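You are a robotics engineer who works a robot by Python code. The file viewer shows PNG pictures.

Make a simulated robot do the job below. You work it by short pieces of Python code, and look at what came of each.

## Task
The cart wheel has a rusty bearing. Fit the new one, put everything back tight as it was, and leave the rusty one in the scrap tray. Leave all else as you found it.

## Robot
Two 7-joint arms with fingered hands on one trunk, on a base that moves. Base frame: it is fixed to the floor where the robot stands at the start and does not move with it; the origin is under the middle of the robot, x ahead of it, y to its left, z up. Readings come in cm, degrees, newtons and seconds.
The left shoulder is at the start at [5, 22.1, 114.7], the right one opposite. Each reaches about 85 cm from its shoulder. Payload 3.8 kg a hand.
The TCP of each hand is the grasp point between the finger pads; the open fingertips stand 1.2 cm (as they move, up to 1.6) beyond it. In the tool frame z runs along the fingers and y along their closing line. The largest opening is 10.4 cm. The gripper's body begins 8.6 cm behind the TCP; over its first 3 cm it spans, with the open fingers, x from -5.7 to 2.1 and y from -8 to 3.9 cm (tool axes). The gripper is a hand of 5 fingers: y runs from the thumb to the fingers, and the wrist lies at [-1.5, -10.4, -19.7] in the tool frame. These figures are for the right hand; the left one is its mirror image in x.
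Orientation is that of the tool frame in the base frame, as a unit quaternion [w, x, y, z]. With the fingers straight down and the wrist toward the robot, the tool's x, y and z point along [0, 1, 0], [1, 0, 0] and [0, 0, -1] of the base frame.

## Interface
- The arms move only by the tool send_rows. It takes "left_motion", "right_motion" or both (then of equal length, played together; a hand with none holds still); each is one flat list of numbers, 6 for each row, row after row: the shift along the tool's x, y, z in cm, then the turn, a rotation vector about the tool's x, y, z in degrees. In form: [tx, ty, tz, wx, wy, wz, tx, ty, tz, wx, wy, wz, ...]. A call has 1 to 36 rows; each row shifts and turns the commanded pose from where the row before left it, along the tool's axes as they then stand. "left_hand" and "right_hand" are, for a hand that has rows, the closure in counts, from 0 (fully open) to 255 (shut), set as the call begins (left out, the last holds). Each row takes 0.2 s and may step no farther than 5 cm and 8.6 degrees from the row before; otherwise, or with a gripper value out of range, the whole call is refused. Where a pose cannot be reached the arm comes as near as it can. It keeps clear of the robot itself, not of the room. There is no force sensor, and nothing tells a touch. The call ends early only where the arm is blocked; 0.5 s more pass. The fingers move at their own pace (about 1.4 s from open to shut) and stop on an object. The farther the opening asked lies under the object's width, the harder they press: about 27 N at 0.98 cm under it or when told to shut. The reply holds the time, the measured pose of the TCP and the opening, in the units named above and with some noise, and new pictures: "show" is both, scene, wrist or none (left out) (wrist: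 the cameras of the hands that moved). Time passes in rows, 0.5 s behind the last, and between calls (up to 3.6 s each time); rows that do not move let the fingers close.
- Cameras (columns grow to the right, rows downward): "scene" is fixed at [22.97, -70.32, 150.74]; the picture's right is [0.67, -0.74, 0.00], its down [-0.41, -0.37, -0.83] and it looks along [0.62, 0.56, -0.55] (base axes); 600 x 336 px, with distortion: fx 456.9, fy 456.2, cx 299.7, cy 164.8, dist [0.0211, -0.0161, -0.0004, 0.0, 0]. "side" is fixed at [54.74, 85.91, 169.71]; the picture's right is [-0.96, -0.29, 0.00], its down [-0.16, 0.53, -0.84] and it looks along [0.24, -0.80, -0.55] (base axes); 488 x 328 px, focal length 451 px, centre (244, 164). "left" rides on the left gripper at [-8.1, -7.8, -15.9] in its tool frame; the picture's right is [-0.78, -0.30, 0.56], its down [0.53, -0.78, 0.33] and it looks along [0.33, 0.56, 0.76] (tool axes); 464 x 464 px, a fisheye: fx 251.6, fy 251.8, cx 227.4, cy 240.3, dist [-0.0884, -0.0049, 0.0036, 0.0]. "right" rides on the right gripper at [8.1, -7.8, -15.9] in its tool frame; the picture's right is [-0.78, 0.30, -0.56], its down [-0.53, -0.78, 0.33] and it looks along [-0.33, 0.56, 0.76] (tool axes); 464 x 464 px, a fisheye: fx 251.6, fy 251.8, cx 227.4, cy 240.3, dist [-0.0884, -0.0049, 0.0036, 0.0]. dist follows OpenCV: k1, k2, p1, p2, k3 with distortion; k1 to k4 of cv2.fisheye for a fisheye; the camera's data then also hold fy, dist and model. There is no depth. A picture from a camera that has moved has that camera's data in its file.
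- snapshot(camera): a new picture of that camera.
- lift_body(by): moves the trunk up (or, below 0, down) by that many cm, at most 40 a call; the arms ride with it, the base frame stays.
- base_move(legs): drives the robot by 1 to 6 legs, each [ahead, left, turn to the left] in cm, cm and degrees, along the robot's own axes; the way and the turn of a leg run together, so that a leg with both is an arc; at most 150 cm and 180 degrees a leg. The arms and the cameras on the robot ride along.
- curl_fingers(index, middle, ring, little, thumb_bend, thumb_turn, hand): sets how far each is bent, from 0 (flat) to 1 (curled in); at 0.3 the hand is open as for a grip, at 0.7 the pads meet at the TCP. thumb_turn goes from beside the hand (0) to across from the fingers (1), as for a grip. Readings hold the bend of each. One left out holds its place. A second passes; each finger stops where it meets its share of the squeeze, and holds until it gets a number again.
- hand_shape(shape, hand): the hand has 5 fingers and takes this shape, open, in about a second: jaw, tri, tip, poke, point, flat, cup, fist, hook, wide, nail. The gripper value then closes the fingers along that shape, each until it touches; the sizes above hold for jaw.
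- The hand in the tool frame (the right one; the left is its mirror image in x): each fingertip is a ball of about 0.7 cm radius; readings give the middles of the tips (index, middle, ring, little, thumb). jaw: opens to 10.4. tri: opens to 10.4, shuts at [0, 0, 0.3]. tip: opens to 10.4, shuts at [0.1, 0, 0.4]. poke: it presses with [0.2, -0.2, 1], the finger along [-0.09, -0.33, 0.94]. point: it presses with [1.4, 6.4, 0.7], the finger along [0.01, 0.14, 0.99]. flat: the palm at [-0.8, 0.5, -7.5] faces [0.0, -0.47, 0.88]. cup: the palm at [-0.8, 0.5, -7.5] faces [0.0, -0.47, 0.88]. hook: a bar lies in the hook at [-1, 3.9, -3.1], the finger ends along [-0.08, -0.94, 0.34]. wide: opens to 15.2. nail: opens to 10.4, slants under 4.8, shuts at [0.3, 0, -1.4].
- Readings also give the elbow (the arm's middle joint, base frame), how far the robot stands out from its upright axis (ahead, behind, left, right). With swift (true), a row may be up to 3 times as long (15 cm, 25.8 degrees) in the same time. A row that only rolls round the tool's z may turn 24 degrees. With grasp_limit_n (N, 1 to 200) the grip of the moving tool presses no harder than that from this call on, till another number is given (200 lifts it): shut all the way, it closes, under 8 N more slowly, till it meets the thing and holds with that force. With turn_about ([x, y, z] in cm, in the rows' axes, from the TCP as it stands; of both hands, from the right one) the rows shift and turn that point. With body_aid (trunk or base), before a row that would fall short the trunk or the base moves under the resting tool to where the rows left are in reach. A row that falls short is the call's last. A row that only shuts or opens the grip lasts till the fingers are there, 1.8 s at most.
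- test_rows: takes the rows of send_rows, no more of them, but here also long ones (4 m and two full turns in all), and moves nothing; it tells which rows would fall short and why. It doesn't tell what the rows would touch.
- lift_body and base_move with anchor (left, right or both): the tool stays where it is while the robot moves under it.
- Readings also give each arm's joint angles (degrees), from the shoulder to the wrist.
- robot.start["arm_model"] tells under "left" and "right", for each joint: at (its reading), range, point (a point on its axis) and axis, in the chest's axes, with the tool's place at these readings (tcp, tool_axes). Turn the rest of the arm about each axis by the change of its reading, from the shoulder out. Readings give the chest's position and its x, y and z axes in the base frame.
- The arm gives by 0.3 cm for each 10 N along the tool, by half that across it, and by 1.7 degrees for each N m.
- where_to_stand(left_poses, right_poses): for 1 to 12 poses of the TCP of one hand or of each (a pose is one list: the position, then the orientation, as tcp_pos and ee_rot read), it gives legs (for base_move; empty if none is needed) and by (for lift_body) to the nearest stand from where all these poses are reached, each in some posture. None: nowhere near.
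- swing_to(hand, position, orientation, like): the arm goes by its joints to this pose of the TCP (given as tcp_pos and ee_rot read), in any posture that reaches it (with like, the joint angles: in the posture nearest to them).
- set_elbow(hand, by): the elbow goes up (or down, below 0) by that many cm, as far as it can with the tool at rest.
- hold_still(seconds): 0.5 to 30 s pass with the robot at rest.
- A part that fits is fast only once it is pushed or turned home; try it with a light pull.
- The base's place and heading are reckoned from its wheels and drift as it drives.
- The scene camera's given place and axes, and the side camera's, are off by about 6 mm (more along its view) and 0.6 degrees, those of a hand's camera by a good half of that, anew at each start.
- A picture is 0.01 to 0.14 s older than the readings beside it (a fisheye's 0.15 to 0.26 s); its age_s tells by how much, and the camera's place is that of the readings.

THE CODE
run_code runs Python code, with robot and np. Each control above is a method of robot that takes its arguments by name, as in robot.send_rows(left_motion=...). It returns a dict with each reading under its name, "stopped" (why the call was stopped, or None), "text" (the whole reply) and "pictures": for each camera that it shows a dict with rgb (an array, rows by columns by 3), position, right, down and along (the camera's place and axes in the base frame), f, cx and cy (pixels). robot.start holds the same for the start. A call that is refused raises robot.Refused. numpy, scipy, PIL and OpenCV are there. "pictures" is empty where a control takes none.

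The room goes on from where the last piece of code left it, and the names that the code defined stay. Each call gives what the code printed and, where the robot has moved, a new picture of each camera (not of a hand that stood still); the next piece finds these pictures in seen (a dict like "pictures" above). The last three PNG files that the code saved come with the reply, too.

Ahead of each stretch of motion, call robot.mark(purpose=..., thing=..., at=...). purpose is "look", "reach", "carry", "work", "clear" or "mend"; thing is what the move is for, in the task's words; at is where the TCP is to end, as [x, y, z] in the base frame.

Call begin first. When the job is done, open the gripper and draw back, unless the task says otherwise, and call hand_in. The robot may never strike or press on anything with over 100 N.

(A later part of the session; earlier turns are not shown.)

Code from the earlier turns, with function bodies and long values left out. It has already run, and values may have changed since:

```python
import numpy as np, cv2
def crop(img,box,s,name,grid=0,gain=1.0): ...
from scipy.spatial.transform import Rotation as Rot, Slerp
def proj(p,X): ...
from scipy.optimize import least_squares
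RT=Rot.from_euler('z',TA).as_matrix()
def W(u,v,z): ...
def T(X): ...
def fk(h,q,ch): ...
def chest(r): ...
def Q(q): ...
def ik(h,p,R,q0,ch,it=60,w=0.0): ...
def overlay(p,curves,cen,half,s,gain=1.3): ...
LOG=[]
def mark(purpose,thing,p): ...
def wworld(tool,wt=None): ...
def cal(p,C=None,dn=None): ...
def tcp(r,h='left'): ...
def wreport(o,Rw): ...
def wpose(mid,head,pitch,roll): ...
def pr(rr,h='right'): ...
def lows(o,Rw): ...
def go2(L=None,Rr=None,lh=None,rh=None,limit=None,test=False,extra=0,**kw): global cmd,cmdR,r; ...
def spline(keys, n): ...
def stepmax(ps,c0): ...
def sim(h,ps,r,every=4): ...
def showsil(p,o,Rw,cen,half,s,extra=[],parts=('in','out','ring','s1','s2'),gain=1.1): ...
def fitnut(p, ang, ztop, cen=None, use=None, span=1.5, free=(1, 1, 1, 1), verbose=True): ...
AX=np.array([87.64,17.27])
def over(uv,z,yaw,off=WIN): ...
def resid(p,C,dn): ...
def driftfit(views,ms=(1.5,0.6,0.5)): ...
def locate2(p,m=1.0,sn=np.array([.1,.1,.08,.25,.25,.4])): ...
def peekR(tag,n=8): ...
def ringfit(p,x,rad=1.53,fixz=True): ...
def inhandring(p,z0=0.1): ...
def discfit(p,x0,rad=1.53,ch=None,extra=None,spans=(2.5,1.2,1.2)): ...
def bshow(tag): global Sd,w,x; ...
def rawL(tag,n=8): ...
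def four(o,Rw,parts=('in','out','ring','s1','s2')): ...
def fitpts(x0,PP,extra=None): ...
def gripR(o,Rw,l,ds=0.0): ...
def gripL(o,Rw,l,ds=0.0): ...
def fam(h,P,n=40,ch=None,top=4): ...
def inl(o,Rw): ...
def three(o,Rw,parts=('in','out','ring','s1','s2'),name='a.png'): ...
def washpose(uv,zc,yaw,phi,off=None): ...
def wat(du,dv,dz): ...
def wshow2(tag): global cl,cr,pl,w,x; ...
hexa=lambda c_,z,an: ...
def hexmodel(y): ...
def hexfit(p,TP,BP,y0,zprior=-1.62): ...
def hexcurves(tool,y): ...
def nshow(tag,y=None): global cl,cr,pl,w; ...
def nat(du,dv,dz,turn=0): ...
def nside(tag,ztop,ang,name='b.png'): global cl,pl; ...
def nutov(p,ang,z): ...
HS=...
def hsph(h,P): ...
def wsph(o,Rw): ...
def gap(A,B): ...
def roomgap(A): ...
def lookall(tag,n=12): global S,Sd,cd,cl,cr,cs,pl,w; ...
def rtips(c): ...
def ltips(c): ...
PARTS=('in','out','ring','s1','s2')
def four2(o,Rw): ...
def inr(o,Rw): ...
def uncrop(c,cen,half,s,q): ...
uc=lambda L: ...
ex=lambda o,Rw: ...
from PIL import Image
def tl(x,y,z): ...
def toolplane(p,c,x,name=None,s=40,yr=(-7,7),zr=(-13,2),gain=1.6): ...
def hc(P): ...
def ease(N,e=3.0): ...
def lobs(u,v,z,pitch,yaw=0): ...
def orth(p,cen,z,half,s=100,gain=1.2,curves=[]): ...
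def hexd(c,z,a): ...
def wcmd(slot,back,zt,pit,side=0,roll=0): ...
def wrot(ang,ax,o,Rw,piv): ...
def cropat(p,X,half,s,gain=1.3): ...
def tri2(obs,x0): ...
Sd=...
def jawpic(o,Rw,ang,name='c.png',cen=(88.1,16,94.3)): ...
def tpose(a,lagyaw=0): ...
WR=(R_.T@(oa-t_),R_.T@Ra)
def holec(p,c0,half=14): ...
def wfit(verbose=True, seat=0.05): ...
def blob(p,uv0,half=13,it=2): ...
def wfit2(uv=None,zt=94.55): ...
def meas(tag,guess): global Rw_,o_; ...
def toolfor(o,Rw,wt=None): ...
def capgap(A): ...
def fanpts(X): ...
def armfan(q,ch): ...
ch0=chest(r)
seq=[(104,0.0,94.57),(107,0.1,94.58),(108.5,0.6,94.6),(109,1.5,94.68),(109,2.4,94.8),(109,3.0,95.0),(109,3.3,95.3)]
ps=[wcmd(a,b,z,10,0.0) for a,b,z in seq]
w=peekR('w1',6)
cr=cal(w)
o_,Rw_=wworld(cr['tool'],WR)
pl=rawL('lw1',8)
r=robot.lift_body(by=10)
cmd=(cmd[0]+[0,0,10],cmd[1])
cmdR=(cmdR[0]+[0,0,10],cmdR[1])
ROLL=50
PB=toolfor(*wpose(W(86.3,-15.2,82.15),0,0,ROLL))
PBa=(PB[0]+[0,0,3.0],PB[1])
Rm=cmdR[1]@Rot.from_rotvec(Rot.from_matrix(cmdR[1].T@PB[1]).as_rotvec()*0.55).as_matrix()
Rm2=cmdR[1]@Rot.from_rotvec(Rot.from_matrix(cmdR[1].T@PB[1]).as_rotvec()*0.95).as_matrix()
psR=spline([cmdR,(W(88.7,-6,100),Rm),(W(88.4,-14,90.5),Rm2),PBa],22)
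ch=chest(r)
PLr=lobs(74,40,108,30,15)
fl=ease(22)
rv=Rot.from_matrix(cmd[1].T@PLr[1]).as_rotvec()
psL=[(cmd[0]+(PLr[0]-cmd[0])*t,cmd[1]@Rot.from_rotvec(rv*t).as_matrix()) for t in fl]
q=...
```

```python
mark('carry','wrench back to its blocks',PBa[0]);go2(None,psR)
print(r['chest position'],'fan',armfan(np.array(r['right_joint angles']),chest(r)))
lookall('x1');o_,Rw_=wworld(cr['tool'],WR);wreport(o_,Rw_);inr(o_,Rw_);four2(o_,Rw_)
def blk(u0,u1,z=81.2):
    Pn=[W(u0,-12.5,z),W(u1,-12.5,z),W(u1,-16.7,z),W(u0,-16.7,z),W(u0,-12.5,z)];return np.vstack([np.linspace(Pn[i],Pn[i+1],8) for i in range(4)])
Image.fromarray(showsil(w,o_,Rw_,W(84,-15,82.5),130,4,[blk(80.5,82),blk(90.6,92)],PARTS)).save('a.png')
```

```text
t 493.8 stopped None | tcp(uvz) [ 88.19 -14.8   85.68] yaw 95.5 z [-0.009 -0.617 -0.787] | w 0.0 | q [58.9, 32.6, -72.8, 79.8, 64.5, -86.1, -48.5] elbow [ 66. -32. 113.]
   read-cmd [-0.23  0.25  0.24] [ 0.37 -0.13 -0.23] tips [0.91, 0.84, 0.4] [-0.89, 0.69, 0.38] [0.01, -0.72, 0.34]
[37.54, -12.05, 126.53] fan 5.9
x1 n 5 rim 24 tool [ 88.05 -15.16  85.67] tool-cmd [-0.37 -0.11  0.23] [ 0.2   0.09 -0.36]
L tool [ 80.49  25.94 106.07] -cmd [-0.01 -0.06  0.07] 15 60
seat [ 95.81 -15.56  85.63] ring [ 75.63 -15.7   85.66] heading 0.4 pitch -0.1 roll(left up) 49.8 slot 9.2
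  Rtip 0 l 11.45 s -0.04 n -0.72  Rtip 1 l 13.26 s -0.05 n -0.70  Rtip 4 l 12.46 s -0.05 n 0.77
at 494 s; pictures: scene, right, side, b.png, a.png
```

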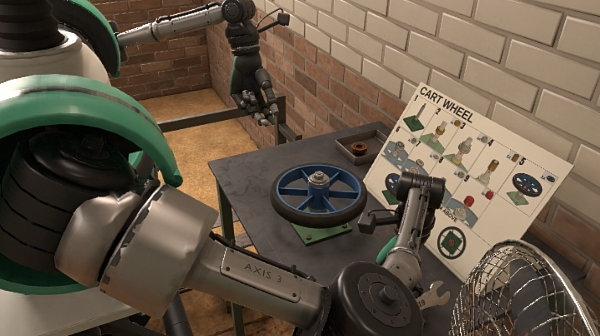

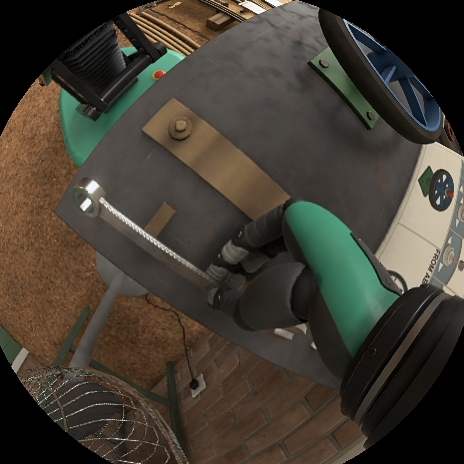

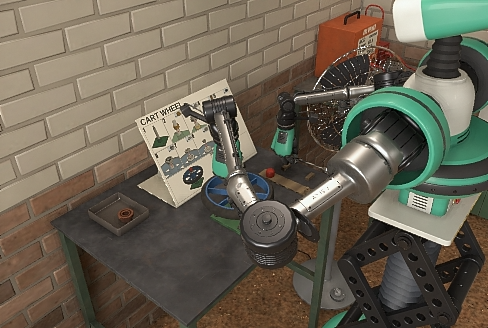

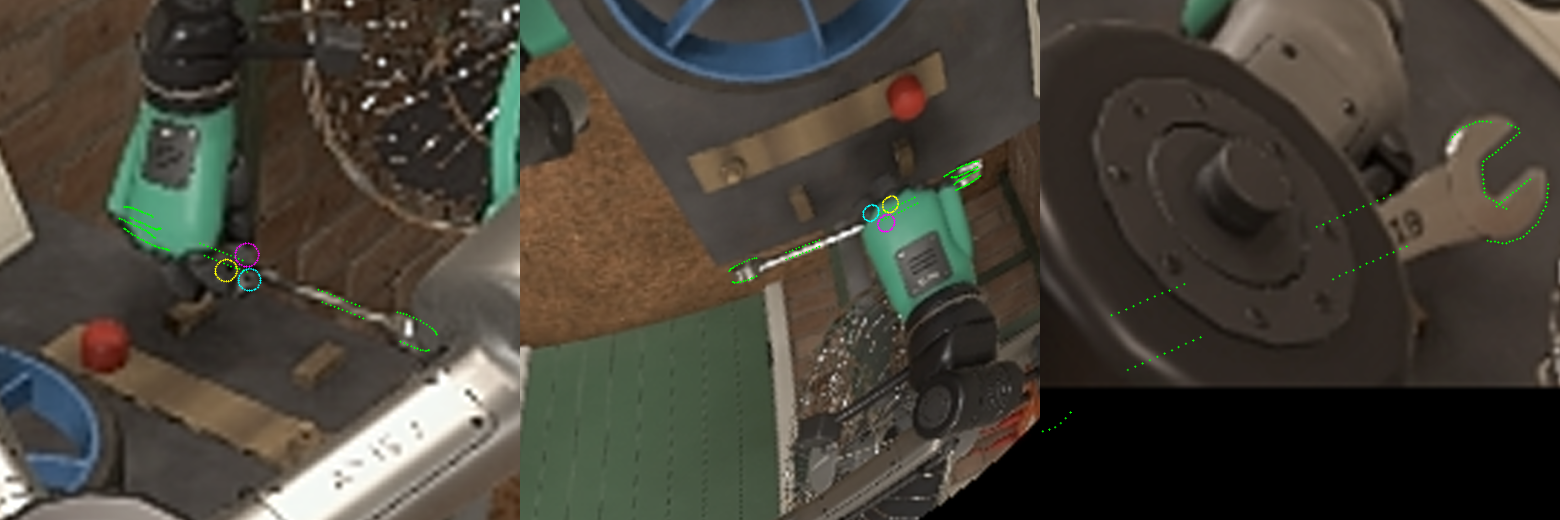

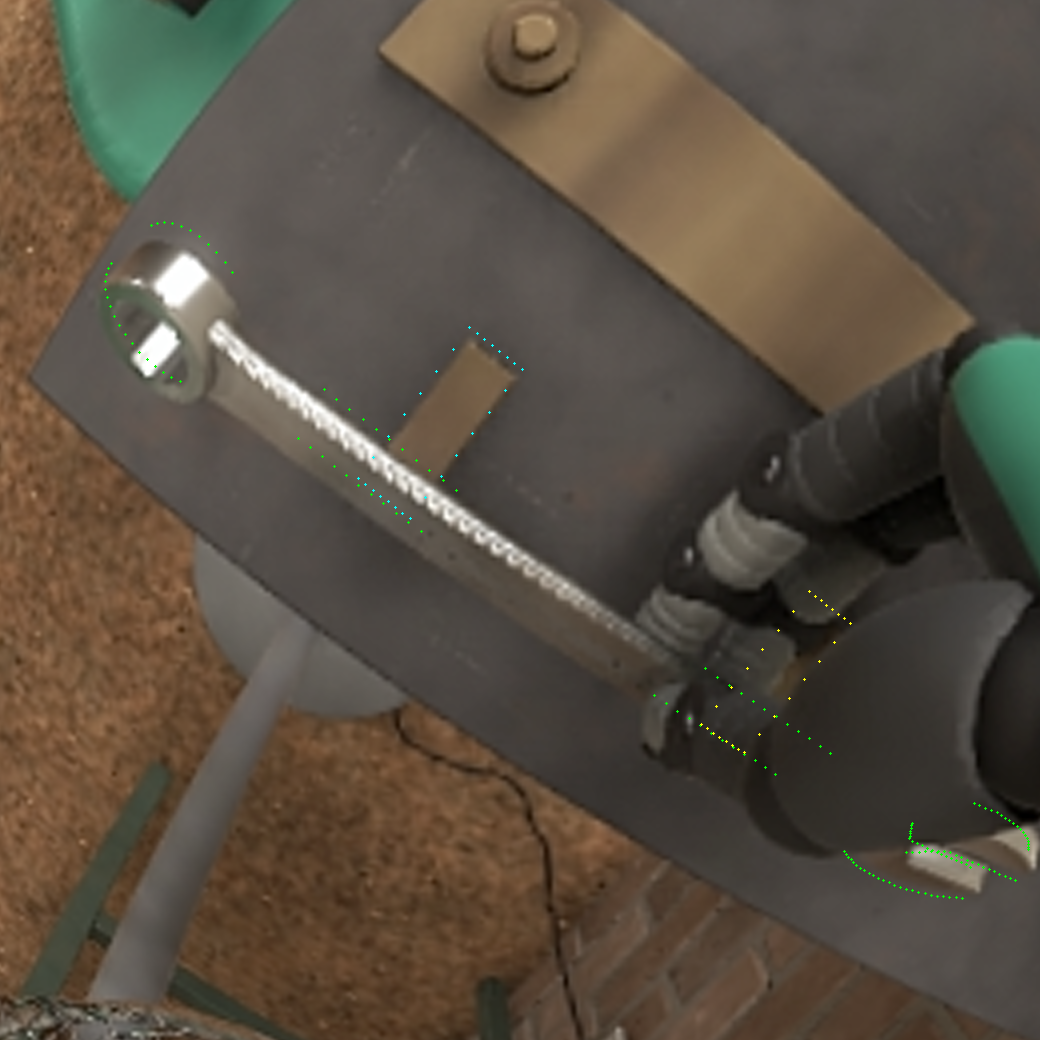

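```python
offR=cr['tool'][0]-cmdR[0]
PB=toolfor(*wpose(W(86.3,-15.15,82.08),0.6,0,ROLL));PBc=(PB[0]-offR,PB[1])
d=PBc[0]-cmdR[0];print(T(d).round(2));rv=Rot.from_matrix(cmdR[1].T@PBc[1]).as_rotvec()
ps=[(cmdR[0]+np.r_[d[:2]*min(1,t*1.5),d[2]*t],cmdR[1]@Rot.from_rotvec(rv*t).as_matrix()) for t in(.15,.4,.65,.83,.94,1)]
mark('carry','wrench back to its blocks',PBc[0]);go2(None,ps)
lookall('x2');o_,Rw_=wworld(cr['tool'],WR);wreport(o_,Rw_);inr(o_,Rw_);print(lows(o_,Rw_));four2(o_,Rw_)
Image.fromarray(showsil(w,o_,Rw_,W(84,-15,82.5),130,4,[blk(80.5,82),blk(90.6,92)],PARTS)).save('a.png')
Image.fromarray(np.hstack([overlay(Sd,[],W(87,-14,82),45,8,1.5),cv2.resize(overlay(pl,[],W(87,-14,82),70,5,1.5)[::-1,::-1],(720,720))])).save('c.png')
```

```text
[ 0.37  0.19 -3.3 ]
t 495.5 stopped None | tcp(uvz) [ 88.69 -14.75  82.47] yaw 95.7 z [ 0.001 -0.611 -0.791] | w 0.0 | q [58.3, 30.2, -75.2, 74.1, 64.1, -81.5, -50.9] elbow [ 66. -31. 112.]
   read-cmd [-0.1   0.11  0.33] [-0.   -0.39  0.05] tips [0.82, 0.81, 0.39] [-0.89, 0.69, 0.38] [0.01, -0.72, 0.34]
x2 n 4 rim 15 tool [ 88.61 -15.01  82.52] tool-cmd [-0.19 -0.16  0.38] [-0.02 -0.12  0.17]
L tool [ 80.36  26.   106.1 ] -cmd [-0.14 -0.    0.1 ] 15 60
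seat [ 96.37 -15.37  82.55] ring [ 76.19 -15.62  82.41] heading 0.7 pitch 0.4 roll(left up) 50.0 slot 9.5
  Rtip 0 l 11.54 s -0.03 n -0.69  Rtip 1 l 13.26 s -0.05 n -0.70  Rtip 4 l 12.46 s -0.05 n 0.77
(array([ 96.28718237, -16.19307943,  80.32547686]), array([ 76.19657265, -15.85743212,  80.64944281]))
at 495 s; pictures: scene, right, side, b.png, a.png, c.png
```

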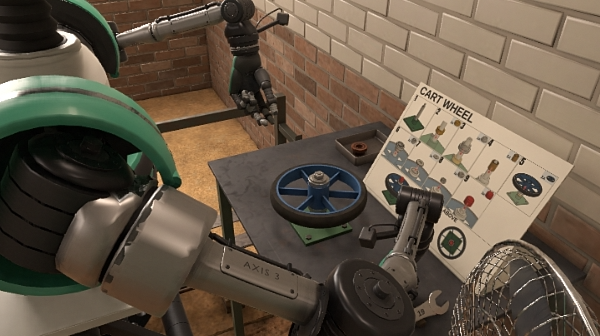

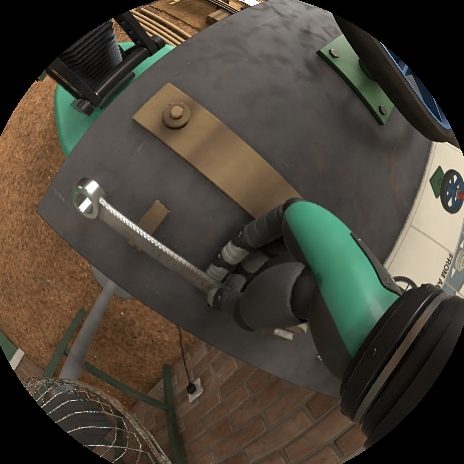

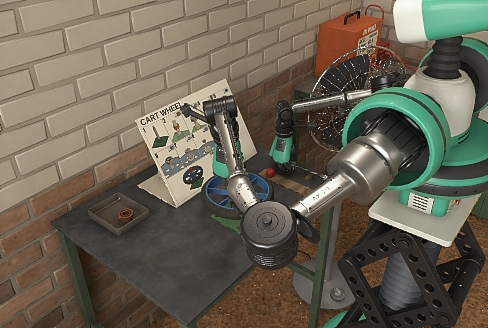

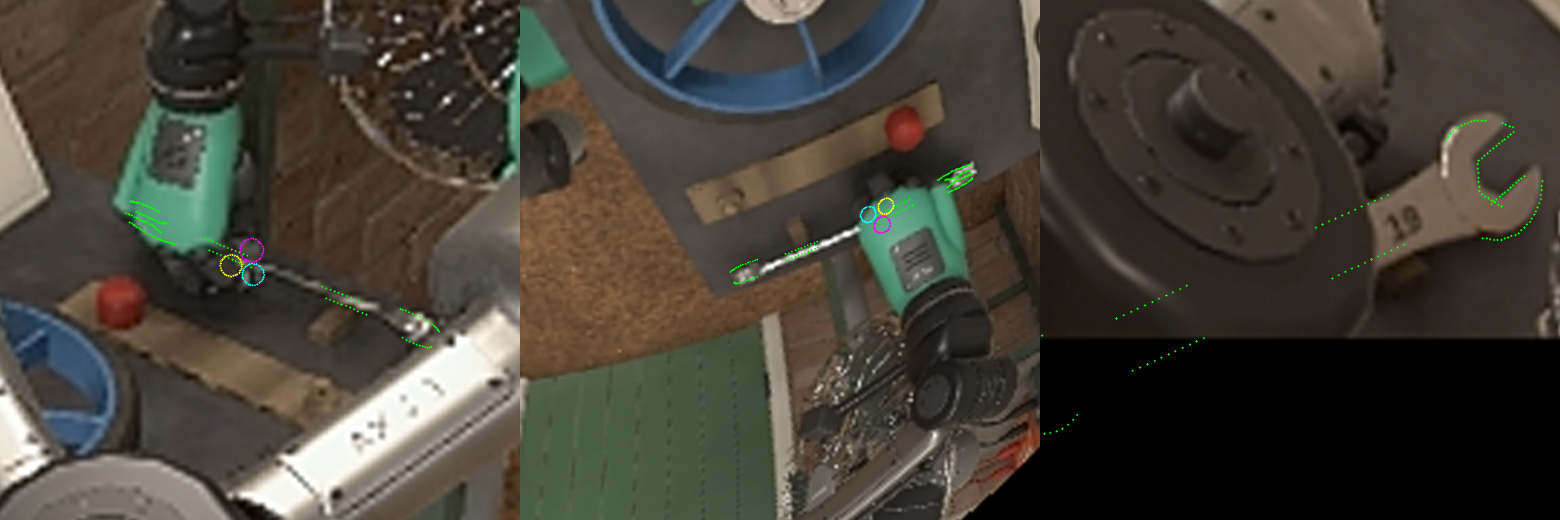

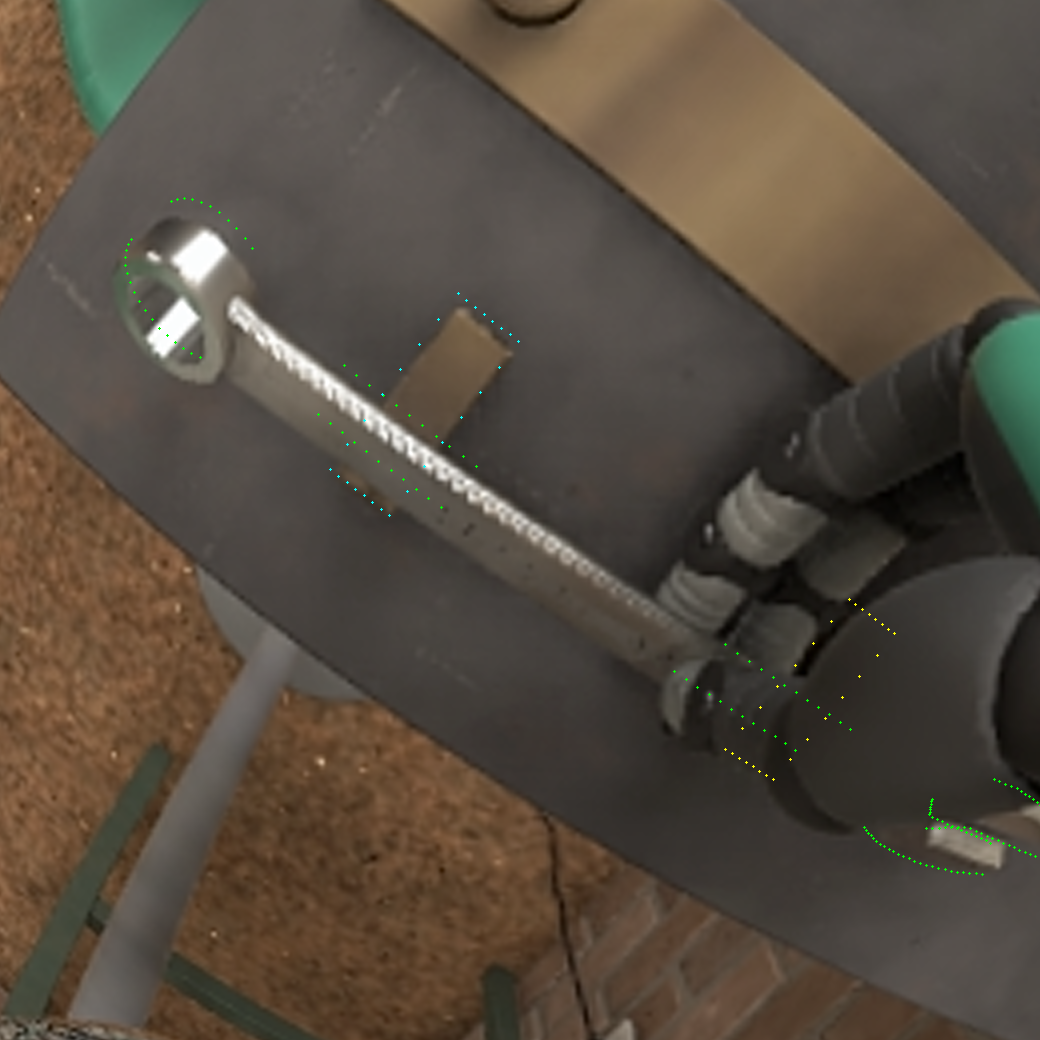

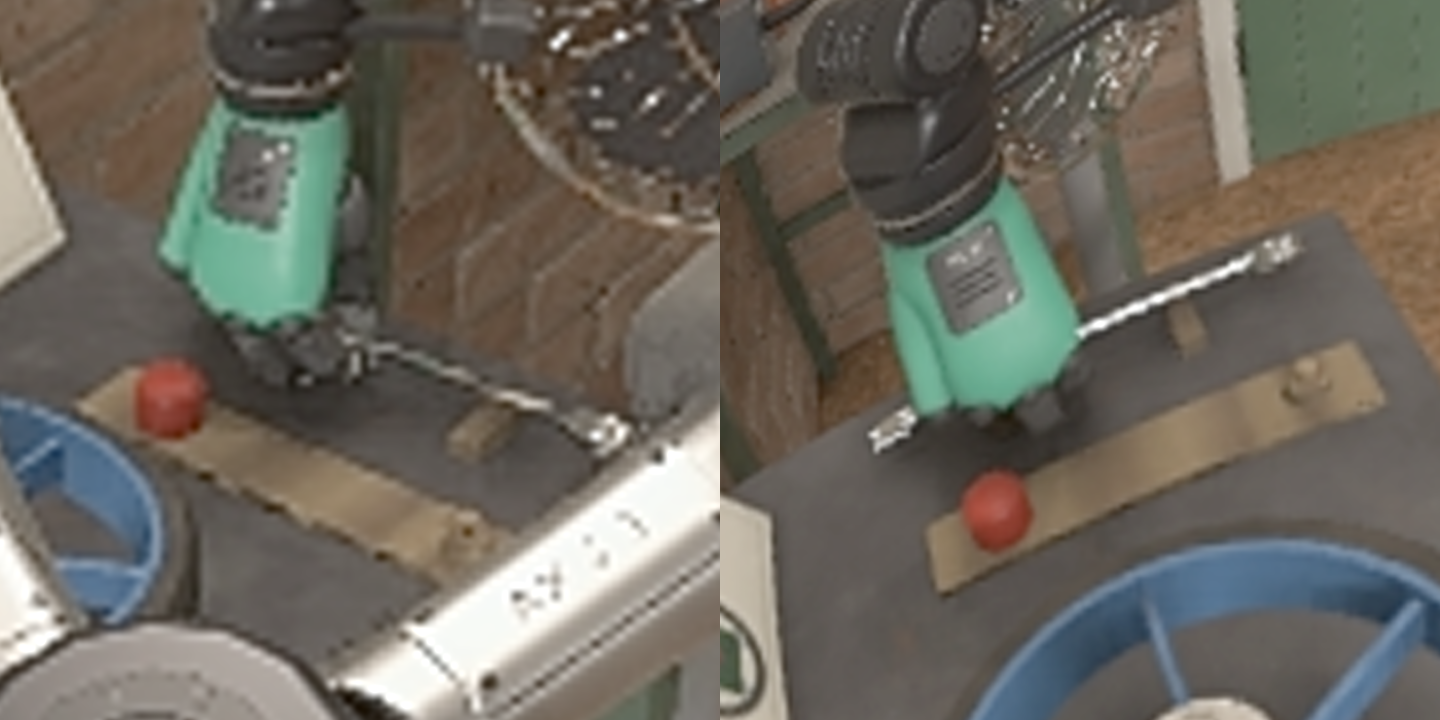

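```python
dv=W(0,np.cos(np.radians(60)),np.sin(np.radians(60)));p0=cmdR[0]+[0,0,-0.08]
ps=[(p0+dv*a,cmdR[1]) for a in(0,0,0,0.25,0.65,1.15,1.75,2.5,3.4,4.4,5.0)]
mark('clear','wrench',ps[-1][0]);go2(None,ps,rh=228)
lookall('x3')
Image.fromarray(overlay(w,[blk(80.5,82),blk(90.6,92)],W(85,-14,81.2),130,4,1.3)).save('a.png')
Image.fromarray(np.hstack([overlay(Sd,[],W(87,-14,82),45,8,1.5),cv2.resize(overlay(pl,[],W(87,-14,82),70,5,1.5)[::-1,::-1],(720,720))])).save('c.png')
```

```text
t 498.8 stopped None | tcp(uvz) [ 88.73 -12.23  86.25] yaw 95.9 z [-0.001 -0.61  -0.792] | w 1.24 | q [60.9, 29.2, -73.8, 78.3, 65.1, -86.7, -47.2] elbow [ 67. -31. 113.]
   read-cmd [-0.06  0.12 -0.14] [-0.09 -0.3  -0.1 ] tips [0.9, 1.22, 0.37] [-0.91, 1.21, 0.5] [0.0, -1.35, 0.29]
x3 n 7 rim 30 tool [ 88.59 -12.48  86.33] tool-cmd [-0.2  -0.12 -0.07] [-0.51  0.04 -0.18]
L tool [ 80.5   25.96 106.07] -cmd [ 0.   -0.04  0.07] 15 60
at 499 s; pictures: scene, right, side, a.png, c.png
```

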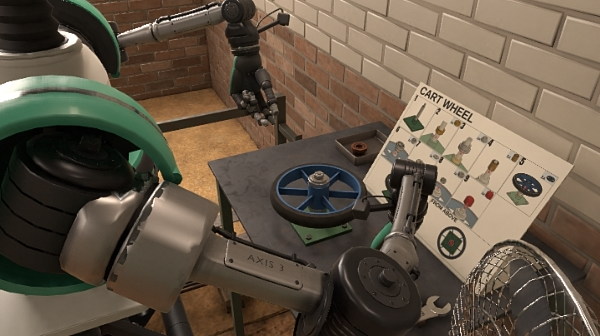

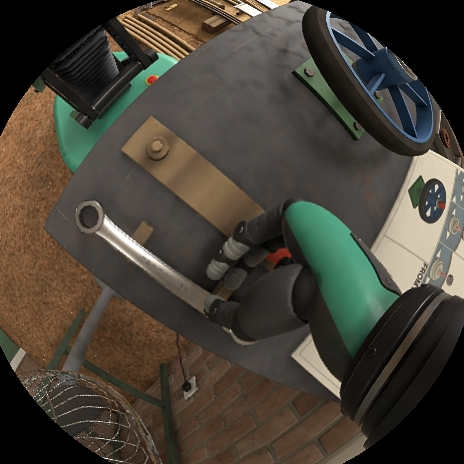

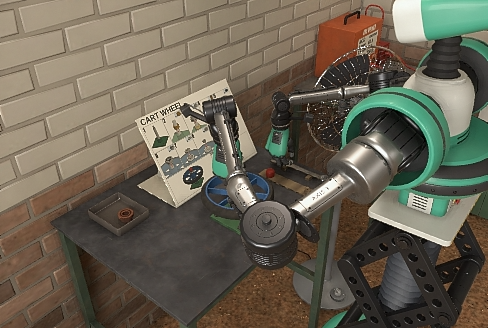

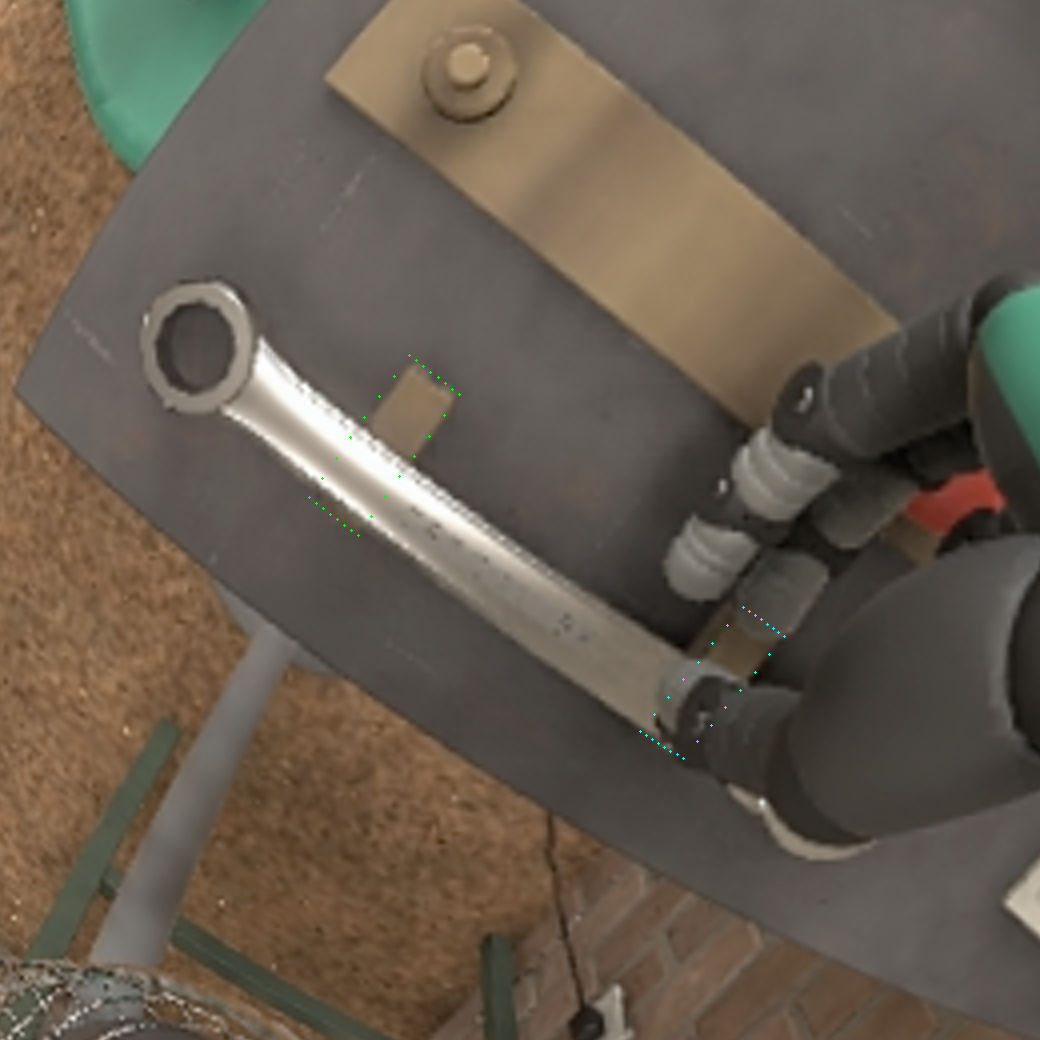

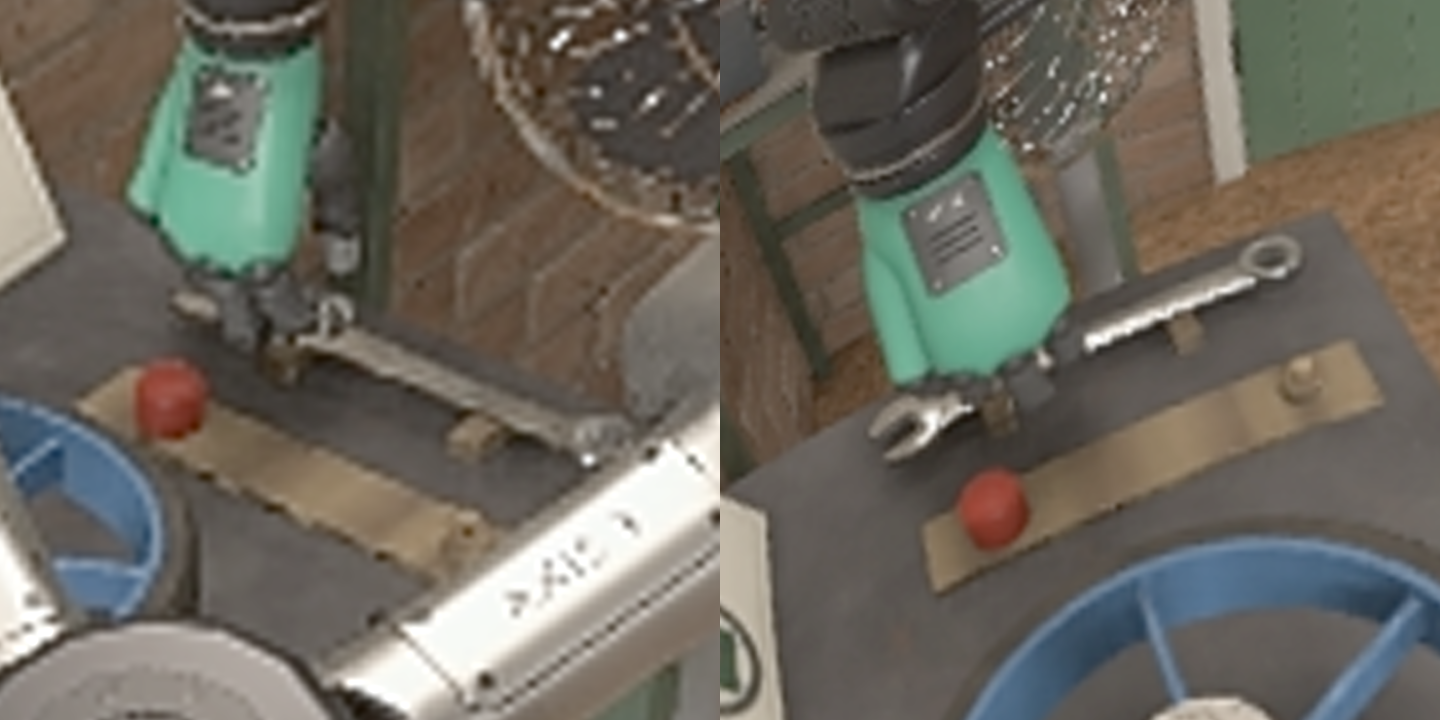

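```python
def redmask(p,X,half):
    uv=proj(cal(p) if 'kind' in p else p,X[None])[0];x0,y0=int(uv[0]-half),int(uv[1]-half);s=8
    a=crop(p['rgb'],(x0,y0,x0+2*half,y0+2*half),s,None).astype(float);k=(a[...,0]-(a[...,1]+a[...,2])/2)/(a.sum(2)/3+25)
    m=(k>0.5*(np.percentile(k,97)+np.percentile(k,30))).astype(np.uint8);n,lab,st,cen=cv2.connectedComponentsWithStats(m);j=1+np.argmax(st[1:,4])
    c=max(cv2.findContours((lab==j).astype(np.uint8),cv2.RETR_EXTERNAL,cv2.CHAIN_APPROX_NONE)[0],key=len)[:,0,:]
    return (c-(s-1)/2)/s+[x0,y0]
def capmodel(x):
    u,v,zb,h,rad,rs=x;th=np.linspace(0,2*np.pi,48,endpoint=False);prof=[(rad,0)]+[(rad-rs+rs*np.cos(a),h-rs+rs*np.sin(a)) for a in np.linspace(0,np.pi/2,6)]
    return np.vstack([np.c_[u+q*np.cos(th),v+q*np.sin(th),np.full(48,zb+z)] for q,z in prof])@RT.T
DIRS=np.c_[np.cos(np.linspace(0,2*np.pi,24,endpoint=False)),np.sin(np.linspace(0,2*np.pi,24,endpoint=False))]
def capfit(views,x0,sig,half=None):
    C=[(cal(p),(redmask(p,W(x0[0],x0[1],x0[2]+1.2),hf)@DIRS.T).max(0)) for p,hf in views]
    s=least_squares(lambda x:np.r_[np.concatenate([((proj(c,capmodel(x))@DIRS.T).max(0)-m)/.3 for c,m in C]),(x-np.array(x0))/np.array(sig)],x0,loss='soft_l1')
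    print('cap',s.x.round(2),'res',[round(float(np.abs(s.fun[24*i:24*i+24]).mean()*.3),2) for i in range(len(C))]);return s.x
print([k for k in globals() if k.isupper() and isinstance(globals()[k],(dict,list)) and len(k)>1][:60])
xc=capfit([(pl,14),(Sd,12)],[92.5,-6.75,80.52,2.6,1.5,0.6],[.5,.5,.03,.5,.3,.4])
Image.fromarray(np.hstack([overlay(pl,[capmodel(xc)[::5]],W(92.5,-6.75,81.8),14,16,1.3),overlay(Sd,[capmodel(xc)[::5]],W(92.5,-6.75,81.8),14,16,1.3)])).save('a.png')
st=robot.start['pictures'];print(st.keys())
Image.fromarray(np.hstack([cv2.resize(st['scene']['rgb'][140:220,280:360],(640,640),interpolation=cv2.INTER_CUBIC),cv2.resize(st['side']['rgb'][140:220,200:280],(640,640),interpolation=cv2.INTER_CUBIC)])).save('b.png')
```

```text
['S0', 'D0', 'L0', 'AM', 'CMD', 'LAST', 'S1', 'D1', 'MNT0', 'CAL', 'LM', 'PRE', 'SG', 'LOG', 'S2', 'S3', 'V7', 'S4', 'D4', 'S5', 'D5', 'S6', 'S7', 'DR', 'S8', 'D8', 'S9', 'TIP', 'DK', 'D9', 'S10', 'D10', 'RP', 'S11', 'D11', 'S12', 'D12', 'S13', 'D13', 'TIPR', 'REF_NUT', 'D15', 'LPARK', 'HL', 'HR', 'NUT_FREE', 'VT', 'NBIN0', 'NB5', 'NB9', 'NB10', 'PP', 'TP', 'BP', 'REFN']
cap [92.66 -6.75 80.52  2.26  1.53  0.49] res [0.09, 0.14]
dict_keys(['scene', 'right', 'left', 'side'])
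at 499 s; pictures: a.png, b.png
```

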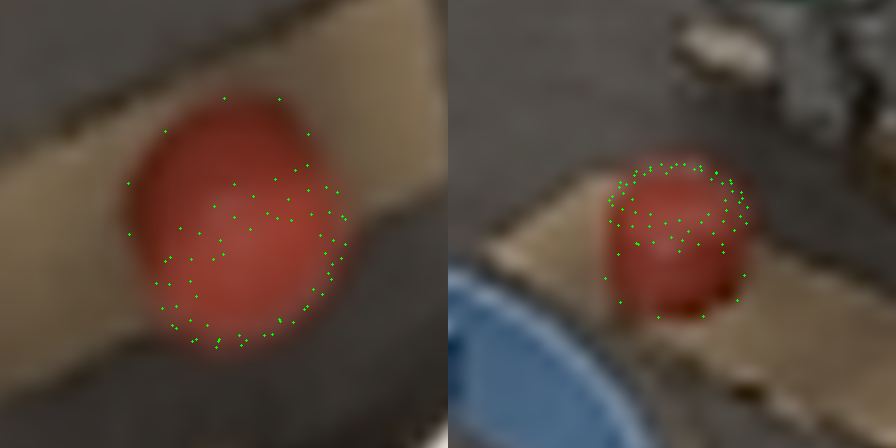

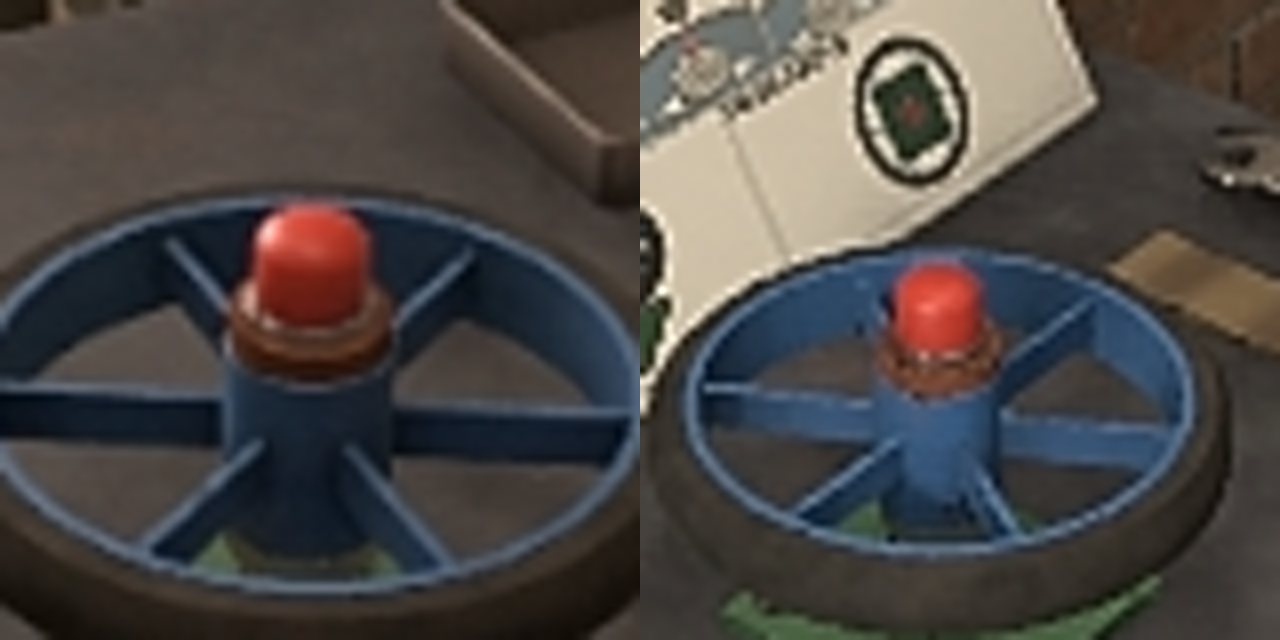

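```python
YC=55
PA=over((92.66,-6.75),85.6,YC,(0,0.1));PA=(PA[0]-W(-0.2,-0.12,0),PA[1])
Rm=cmdR[1]@Rot.from_rotvec(Rot.from_matrix(cmdR[1].T@PA[1]).as_rotvec()*0.5).as_matrix()
ps=spline([cmdR,(W(90.8,-9.3,87.6),Rm),PA],10);print(stepmax(ps,cmdR))
ch=chest(r);q=np.array(r['right_joint angles'],float)
for P in ps[1::2]:
    q,e=ik('right',*P,q,ch);print(q.round(0),round(e,1),armfan(q,ch),capgap(hsph('right',P)),roomgap(hsph('right',P)),'hfan %.1f'%(fanpts(hsph('right',P)[0]@RT.T)-HS[:,3]).min())
for z in(82,95,99):
    P=over(AX if z>90 else (92.66,-6.75),z,YC,(0,0.1));q2,e=ik('right',*P,q,ch);print(z,q2.round(0),round(e,1),armfan(q2,ch),'left gap %.1f'%gap(hsph('right',P),hsph('left',cmd)))
go2(None,ps,test=True)
```

```text
(np.float64(0.9), np.float64(5.8))
[ 60.  30. -70.  79.  67. -83. -43.] 0.0 6.0 1.6 [10.0, 18.7, 4.3, 13.2] hfan 10.3
[ 57.  33. -66.  81.  68. -77. -37.] 0.0 6.0 1.9 [9.6, 18.1, 5.1, 12.8] hfan 9.2
[ 54.  35. -63.  83.  69. -69. -31.] 0.0 5.1 2.0 [9.1, 17.8, 5.3, 12.1] hfan 7.2
[ 49.  37. -60.  85.  68. -60. -26.] 0.0 4.3 1.5 [8.8, 17.5, 4.8, 11.2] hfan 5.1
[ 45.  38. -57.  86.  67. -51. -21.] 0.0 3.9 1.2 [8.8, 17.5, 4.2, 10.3] hfan 3.6
82 [ 42.  36. -58.  81.  67. -47. -24.] 0.0 3.5 left gap 30.8
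95 [ 55.   9. -65.  87.  45. -66.  11.] 0.0 8.6 left gap 7.1
99 [ 59.   9. -64.  89.  47. -70.  13.] 0.0 8.6 left gap 6.8
10 rows: every row is in reach
right fingertips at the last pose, as now bent (base frame): [[83.4, -40.4, 85.3], [84.5, -41.9, 85.3], [83.7, -44.3, 91.2], [84.1, -45.3, 91.8], [81.7, -42.6, 85.4]]
at 499 s; pictures: scene, side
```

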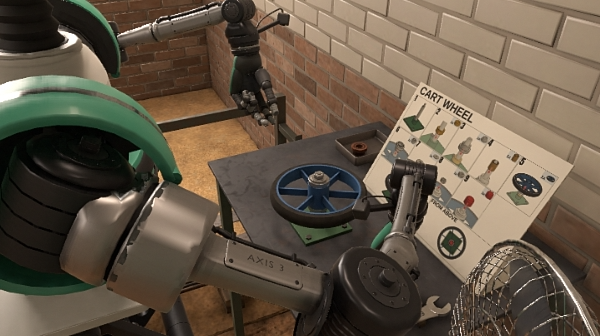

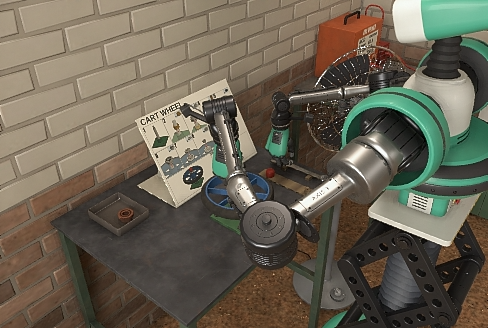

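```python
YC=32
PA=over((92.66,-6.75),85.6,YC,(0,0.1));PA=(PA[0]-W(-0.2,-0.12,0),PA[1])
Rm=cmdR[1]@Rot.from_rotvec(Rot.from_matrix(cmdR[1].T@PA[1]).as_rotvec()*0.5).as_matrix()
ps=spline([cmdR,(W(90.6,-9.5,88),Rm),PA],12);sm=stepmax(ps,cmdR);print(sm)
q=np.array(r['right_joint angles'],float);mn=[]
for P in ps:
    q,e=ik('right',*P,q,ch);mn.append([-e,armfan(q,ch),capgap(hsph('right',P)),(fanpts(hsph('right',P)[0]@RT.T)-HS[:,3]).min()])
mn=np.min(mn,0);print(mn.round(1),q.round(0))
if sm[1]<8.5 and mn[0]>-.1 and mn[1]>3 and mn[2]>0.9 and mn[3]>4:
    mark('reach','cap',PA[0]);go2(None,ps,rh=122)
    lookall('y1');xc=capfit([(w,40),(pl,14)],xc,[.3,.3,.02,.2,.1,.2])
    print('cap in tool',(cr['tool'][1].T@(W(xc[0],xc[1],80.52)-cr['tool'][0])).round(2))
    Image.fromarray(overlay(w,[capmodel(xc)[::3]]+rtips(cr),W(xc[0],xc[1],83),70,7,1.3)).save('a.png')
```

```text
(np.float64(0.9), np.float64(6.4))
[-0.   6.   1.2  6.6] [ 42.  39. -58.  94.  43. -52.  17.]
t 501.6 stopped None | tcp(uvz) [92.65 -6.46 85.84] yaw 32.2 z [ 0.005 -0.002 -1.   ] | w 5.18 | q [41.3, 39.1, -58.1, 94.7, 42.2, -52.2, 16.9] elbow [ 60. -35. 109.]
   read-cmd [-0.13  0.22  0.24] [-0.2  -0.26 -0.21] tips [0.84, 3.46, 0.38] [-0.88, 3.38, 0.42] [0.0, -3.51, 0.37]
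y1 n 25 rim 33 tool [92.67 -6.74 85.79] tool-cmd [-0.1  -0.06  0.19] [ 0.43 -0.26 -0.71]
L tool [ 80.48  25.94 106.07] -cmd [-0.02 -0.06  0.07] 13 60
cap [92.62 -6.65 80.59  2.24  1.53  0.47] res [0.18, 0.14]
cap in tool [0.13 0.04 5.27]
at 502 s; pictures: scene, right, side, a.png
```

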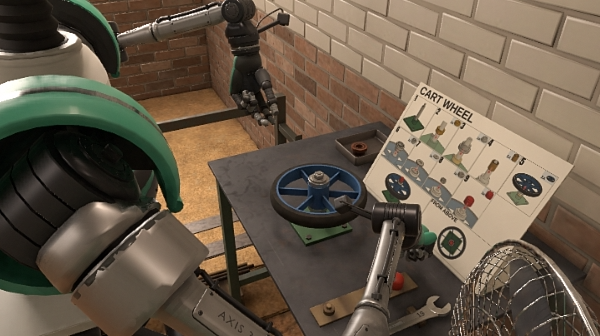

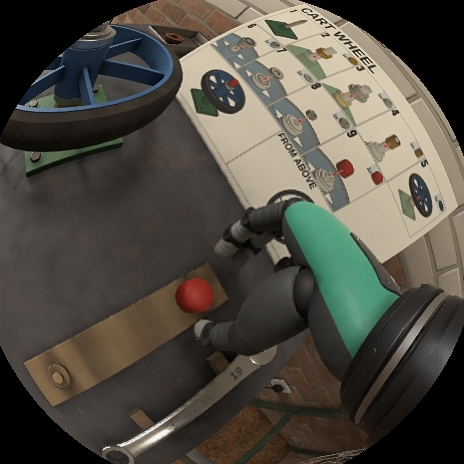

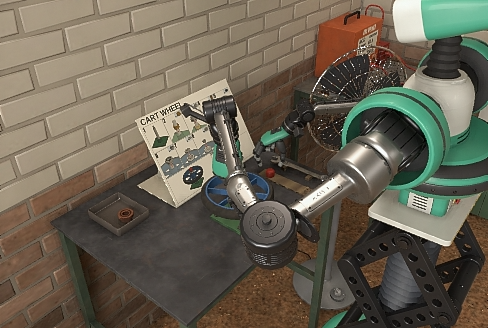

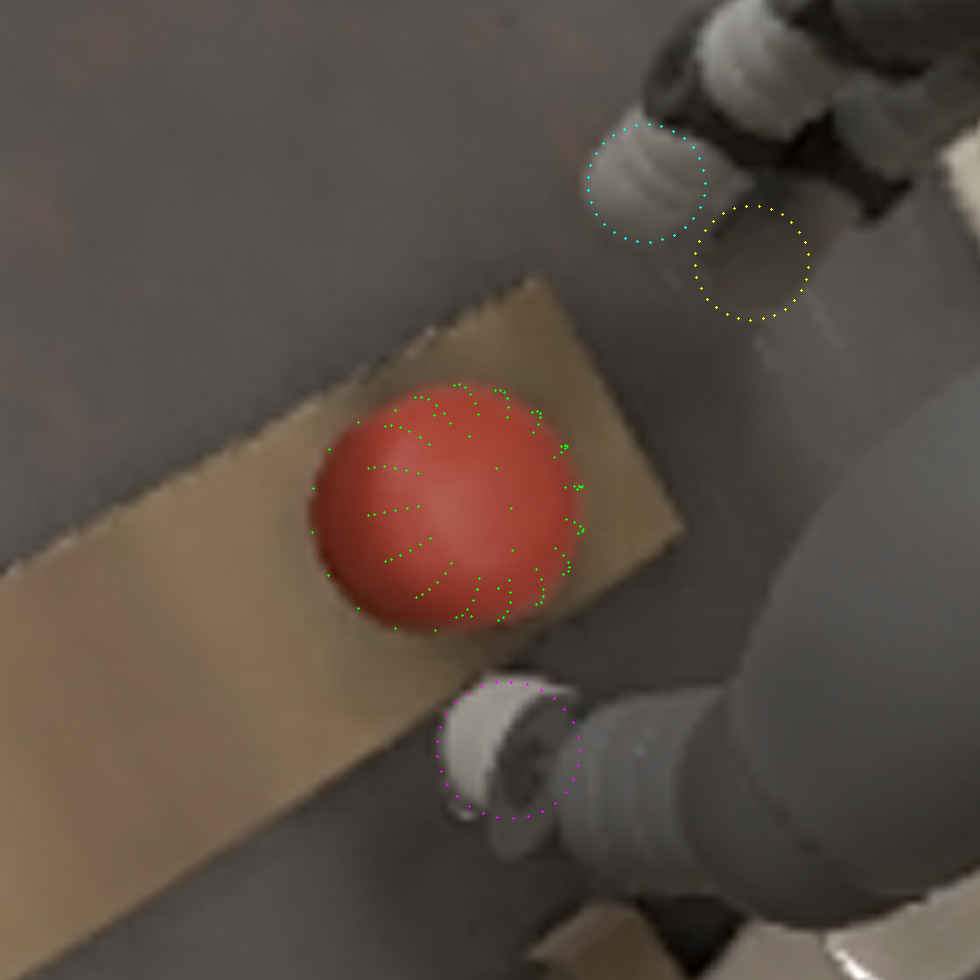

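```python
dd=cr['tool'][1]@np.array([0.12,-0.05,0])+np.array([0,0,-3.8])
ps=[(cmdR[0]+np.r_[dd[:2]*min(1,2*t),dd[2]*t],cmdR[1]) for t in(.2,.5,.77,.93,1)]
mark('reach','cap',ps[-1][0]);go2(None,ps,rh=150)
go2(None,[cmdR],rh=255,limit=20)
lookall('y2');pr(r)
Image.fromarray(overlay(w,[capmodel(xc)[::3]]+rtips(cr),W(xc[0],xc[1],82),60,8,1.3)).save('a.png')
print('cap in tool',(cr['tool'][1].T@(W(xc[0],xc[1],80.52)-cr['tool'][0])).round(2))
```

```text
t 502.9 stopped None | tcp(uvz) [92.47 -6.44 81.99] yaw 32.2 z [ 0.004 -0.006 -1.   ] | w 4.28 | q [38.8, 37.0, -59.3, 90.1, 39.8, -47.7, 16.0] elbow [ 59. -34. 107.]
   read-cmd [-0.2   0.17  0.19] [-0.02 -0.41 -0.21] tips [0.91, 2.89, 0.37] [-0.89, 2.93, 0.48] [0.02, -2.89, 0.26]
t 504.2 stopped None | tcp(uvz) [92.47 -6.44 82.02] yaw 32.2 z [ 0.005 -0.004 -1.   ] | w 2.52 | q [38.8, 37.0, -59.3, 90.2, 39.8, -47.7, 16.0] elbow [ 59. -34. 107.]
   read-cmd [-0.2   0.17  0.22] [-0.11 -0.34 -0.21] tips [0.94, 1.76, 0.36] [-0.95, 2.09, 0.44] [-0.06, -1.96, 0.33]
y2 n 17 rim 29 tool [92.39 -6.55 81.94] tool-cmd [-0.28  0.06  0.14] [-0.   -0.23 -0.19]
L tool [ 80.48  25.94 106.06] -cmd [-0.02 -0.06  0.06] 12 60
504.2 tri 2.52 [0.62, 0.6, 0.95, 0.97, 0.6, 1.0] [[0.94, 1.76, 0.36], [-0.95, 2.09, 0.44], [-2.55, -0.71, -5.64], [-3.6, -0.76, -6.23], [-0.06, -1.96, 0.33]]
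cap in tool [-0.2   0.14  1.42]
at 504 s; pictures: scene, right, side, a.png
```

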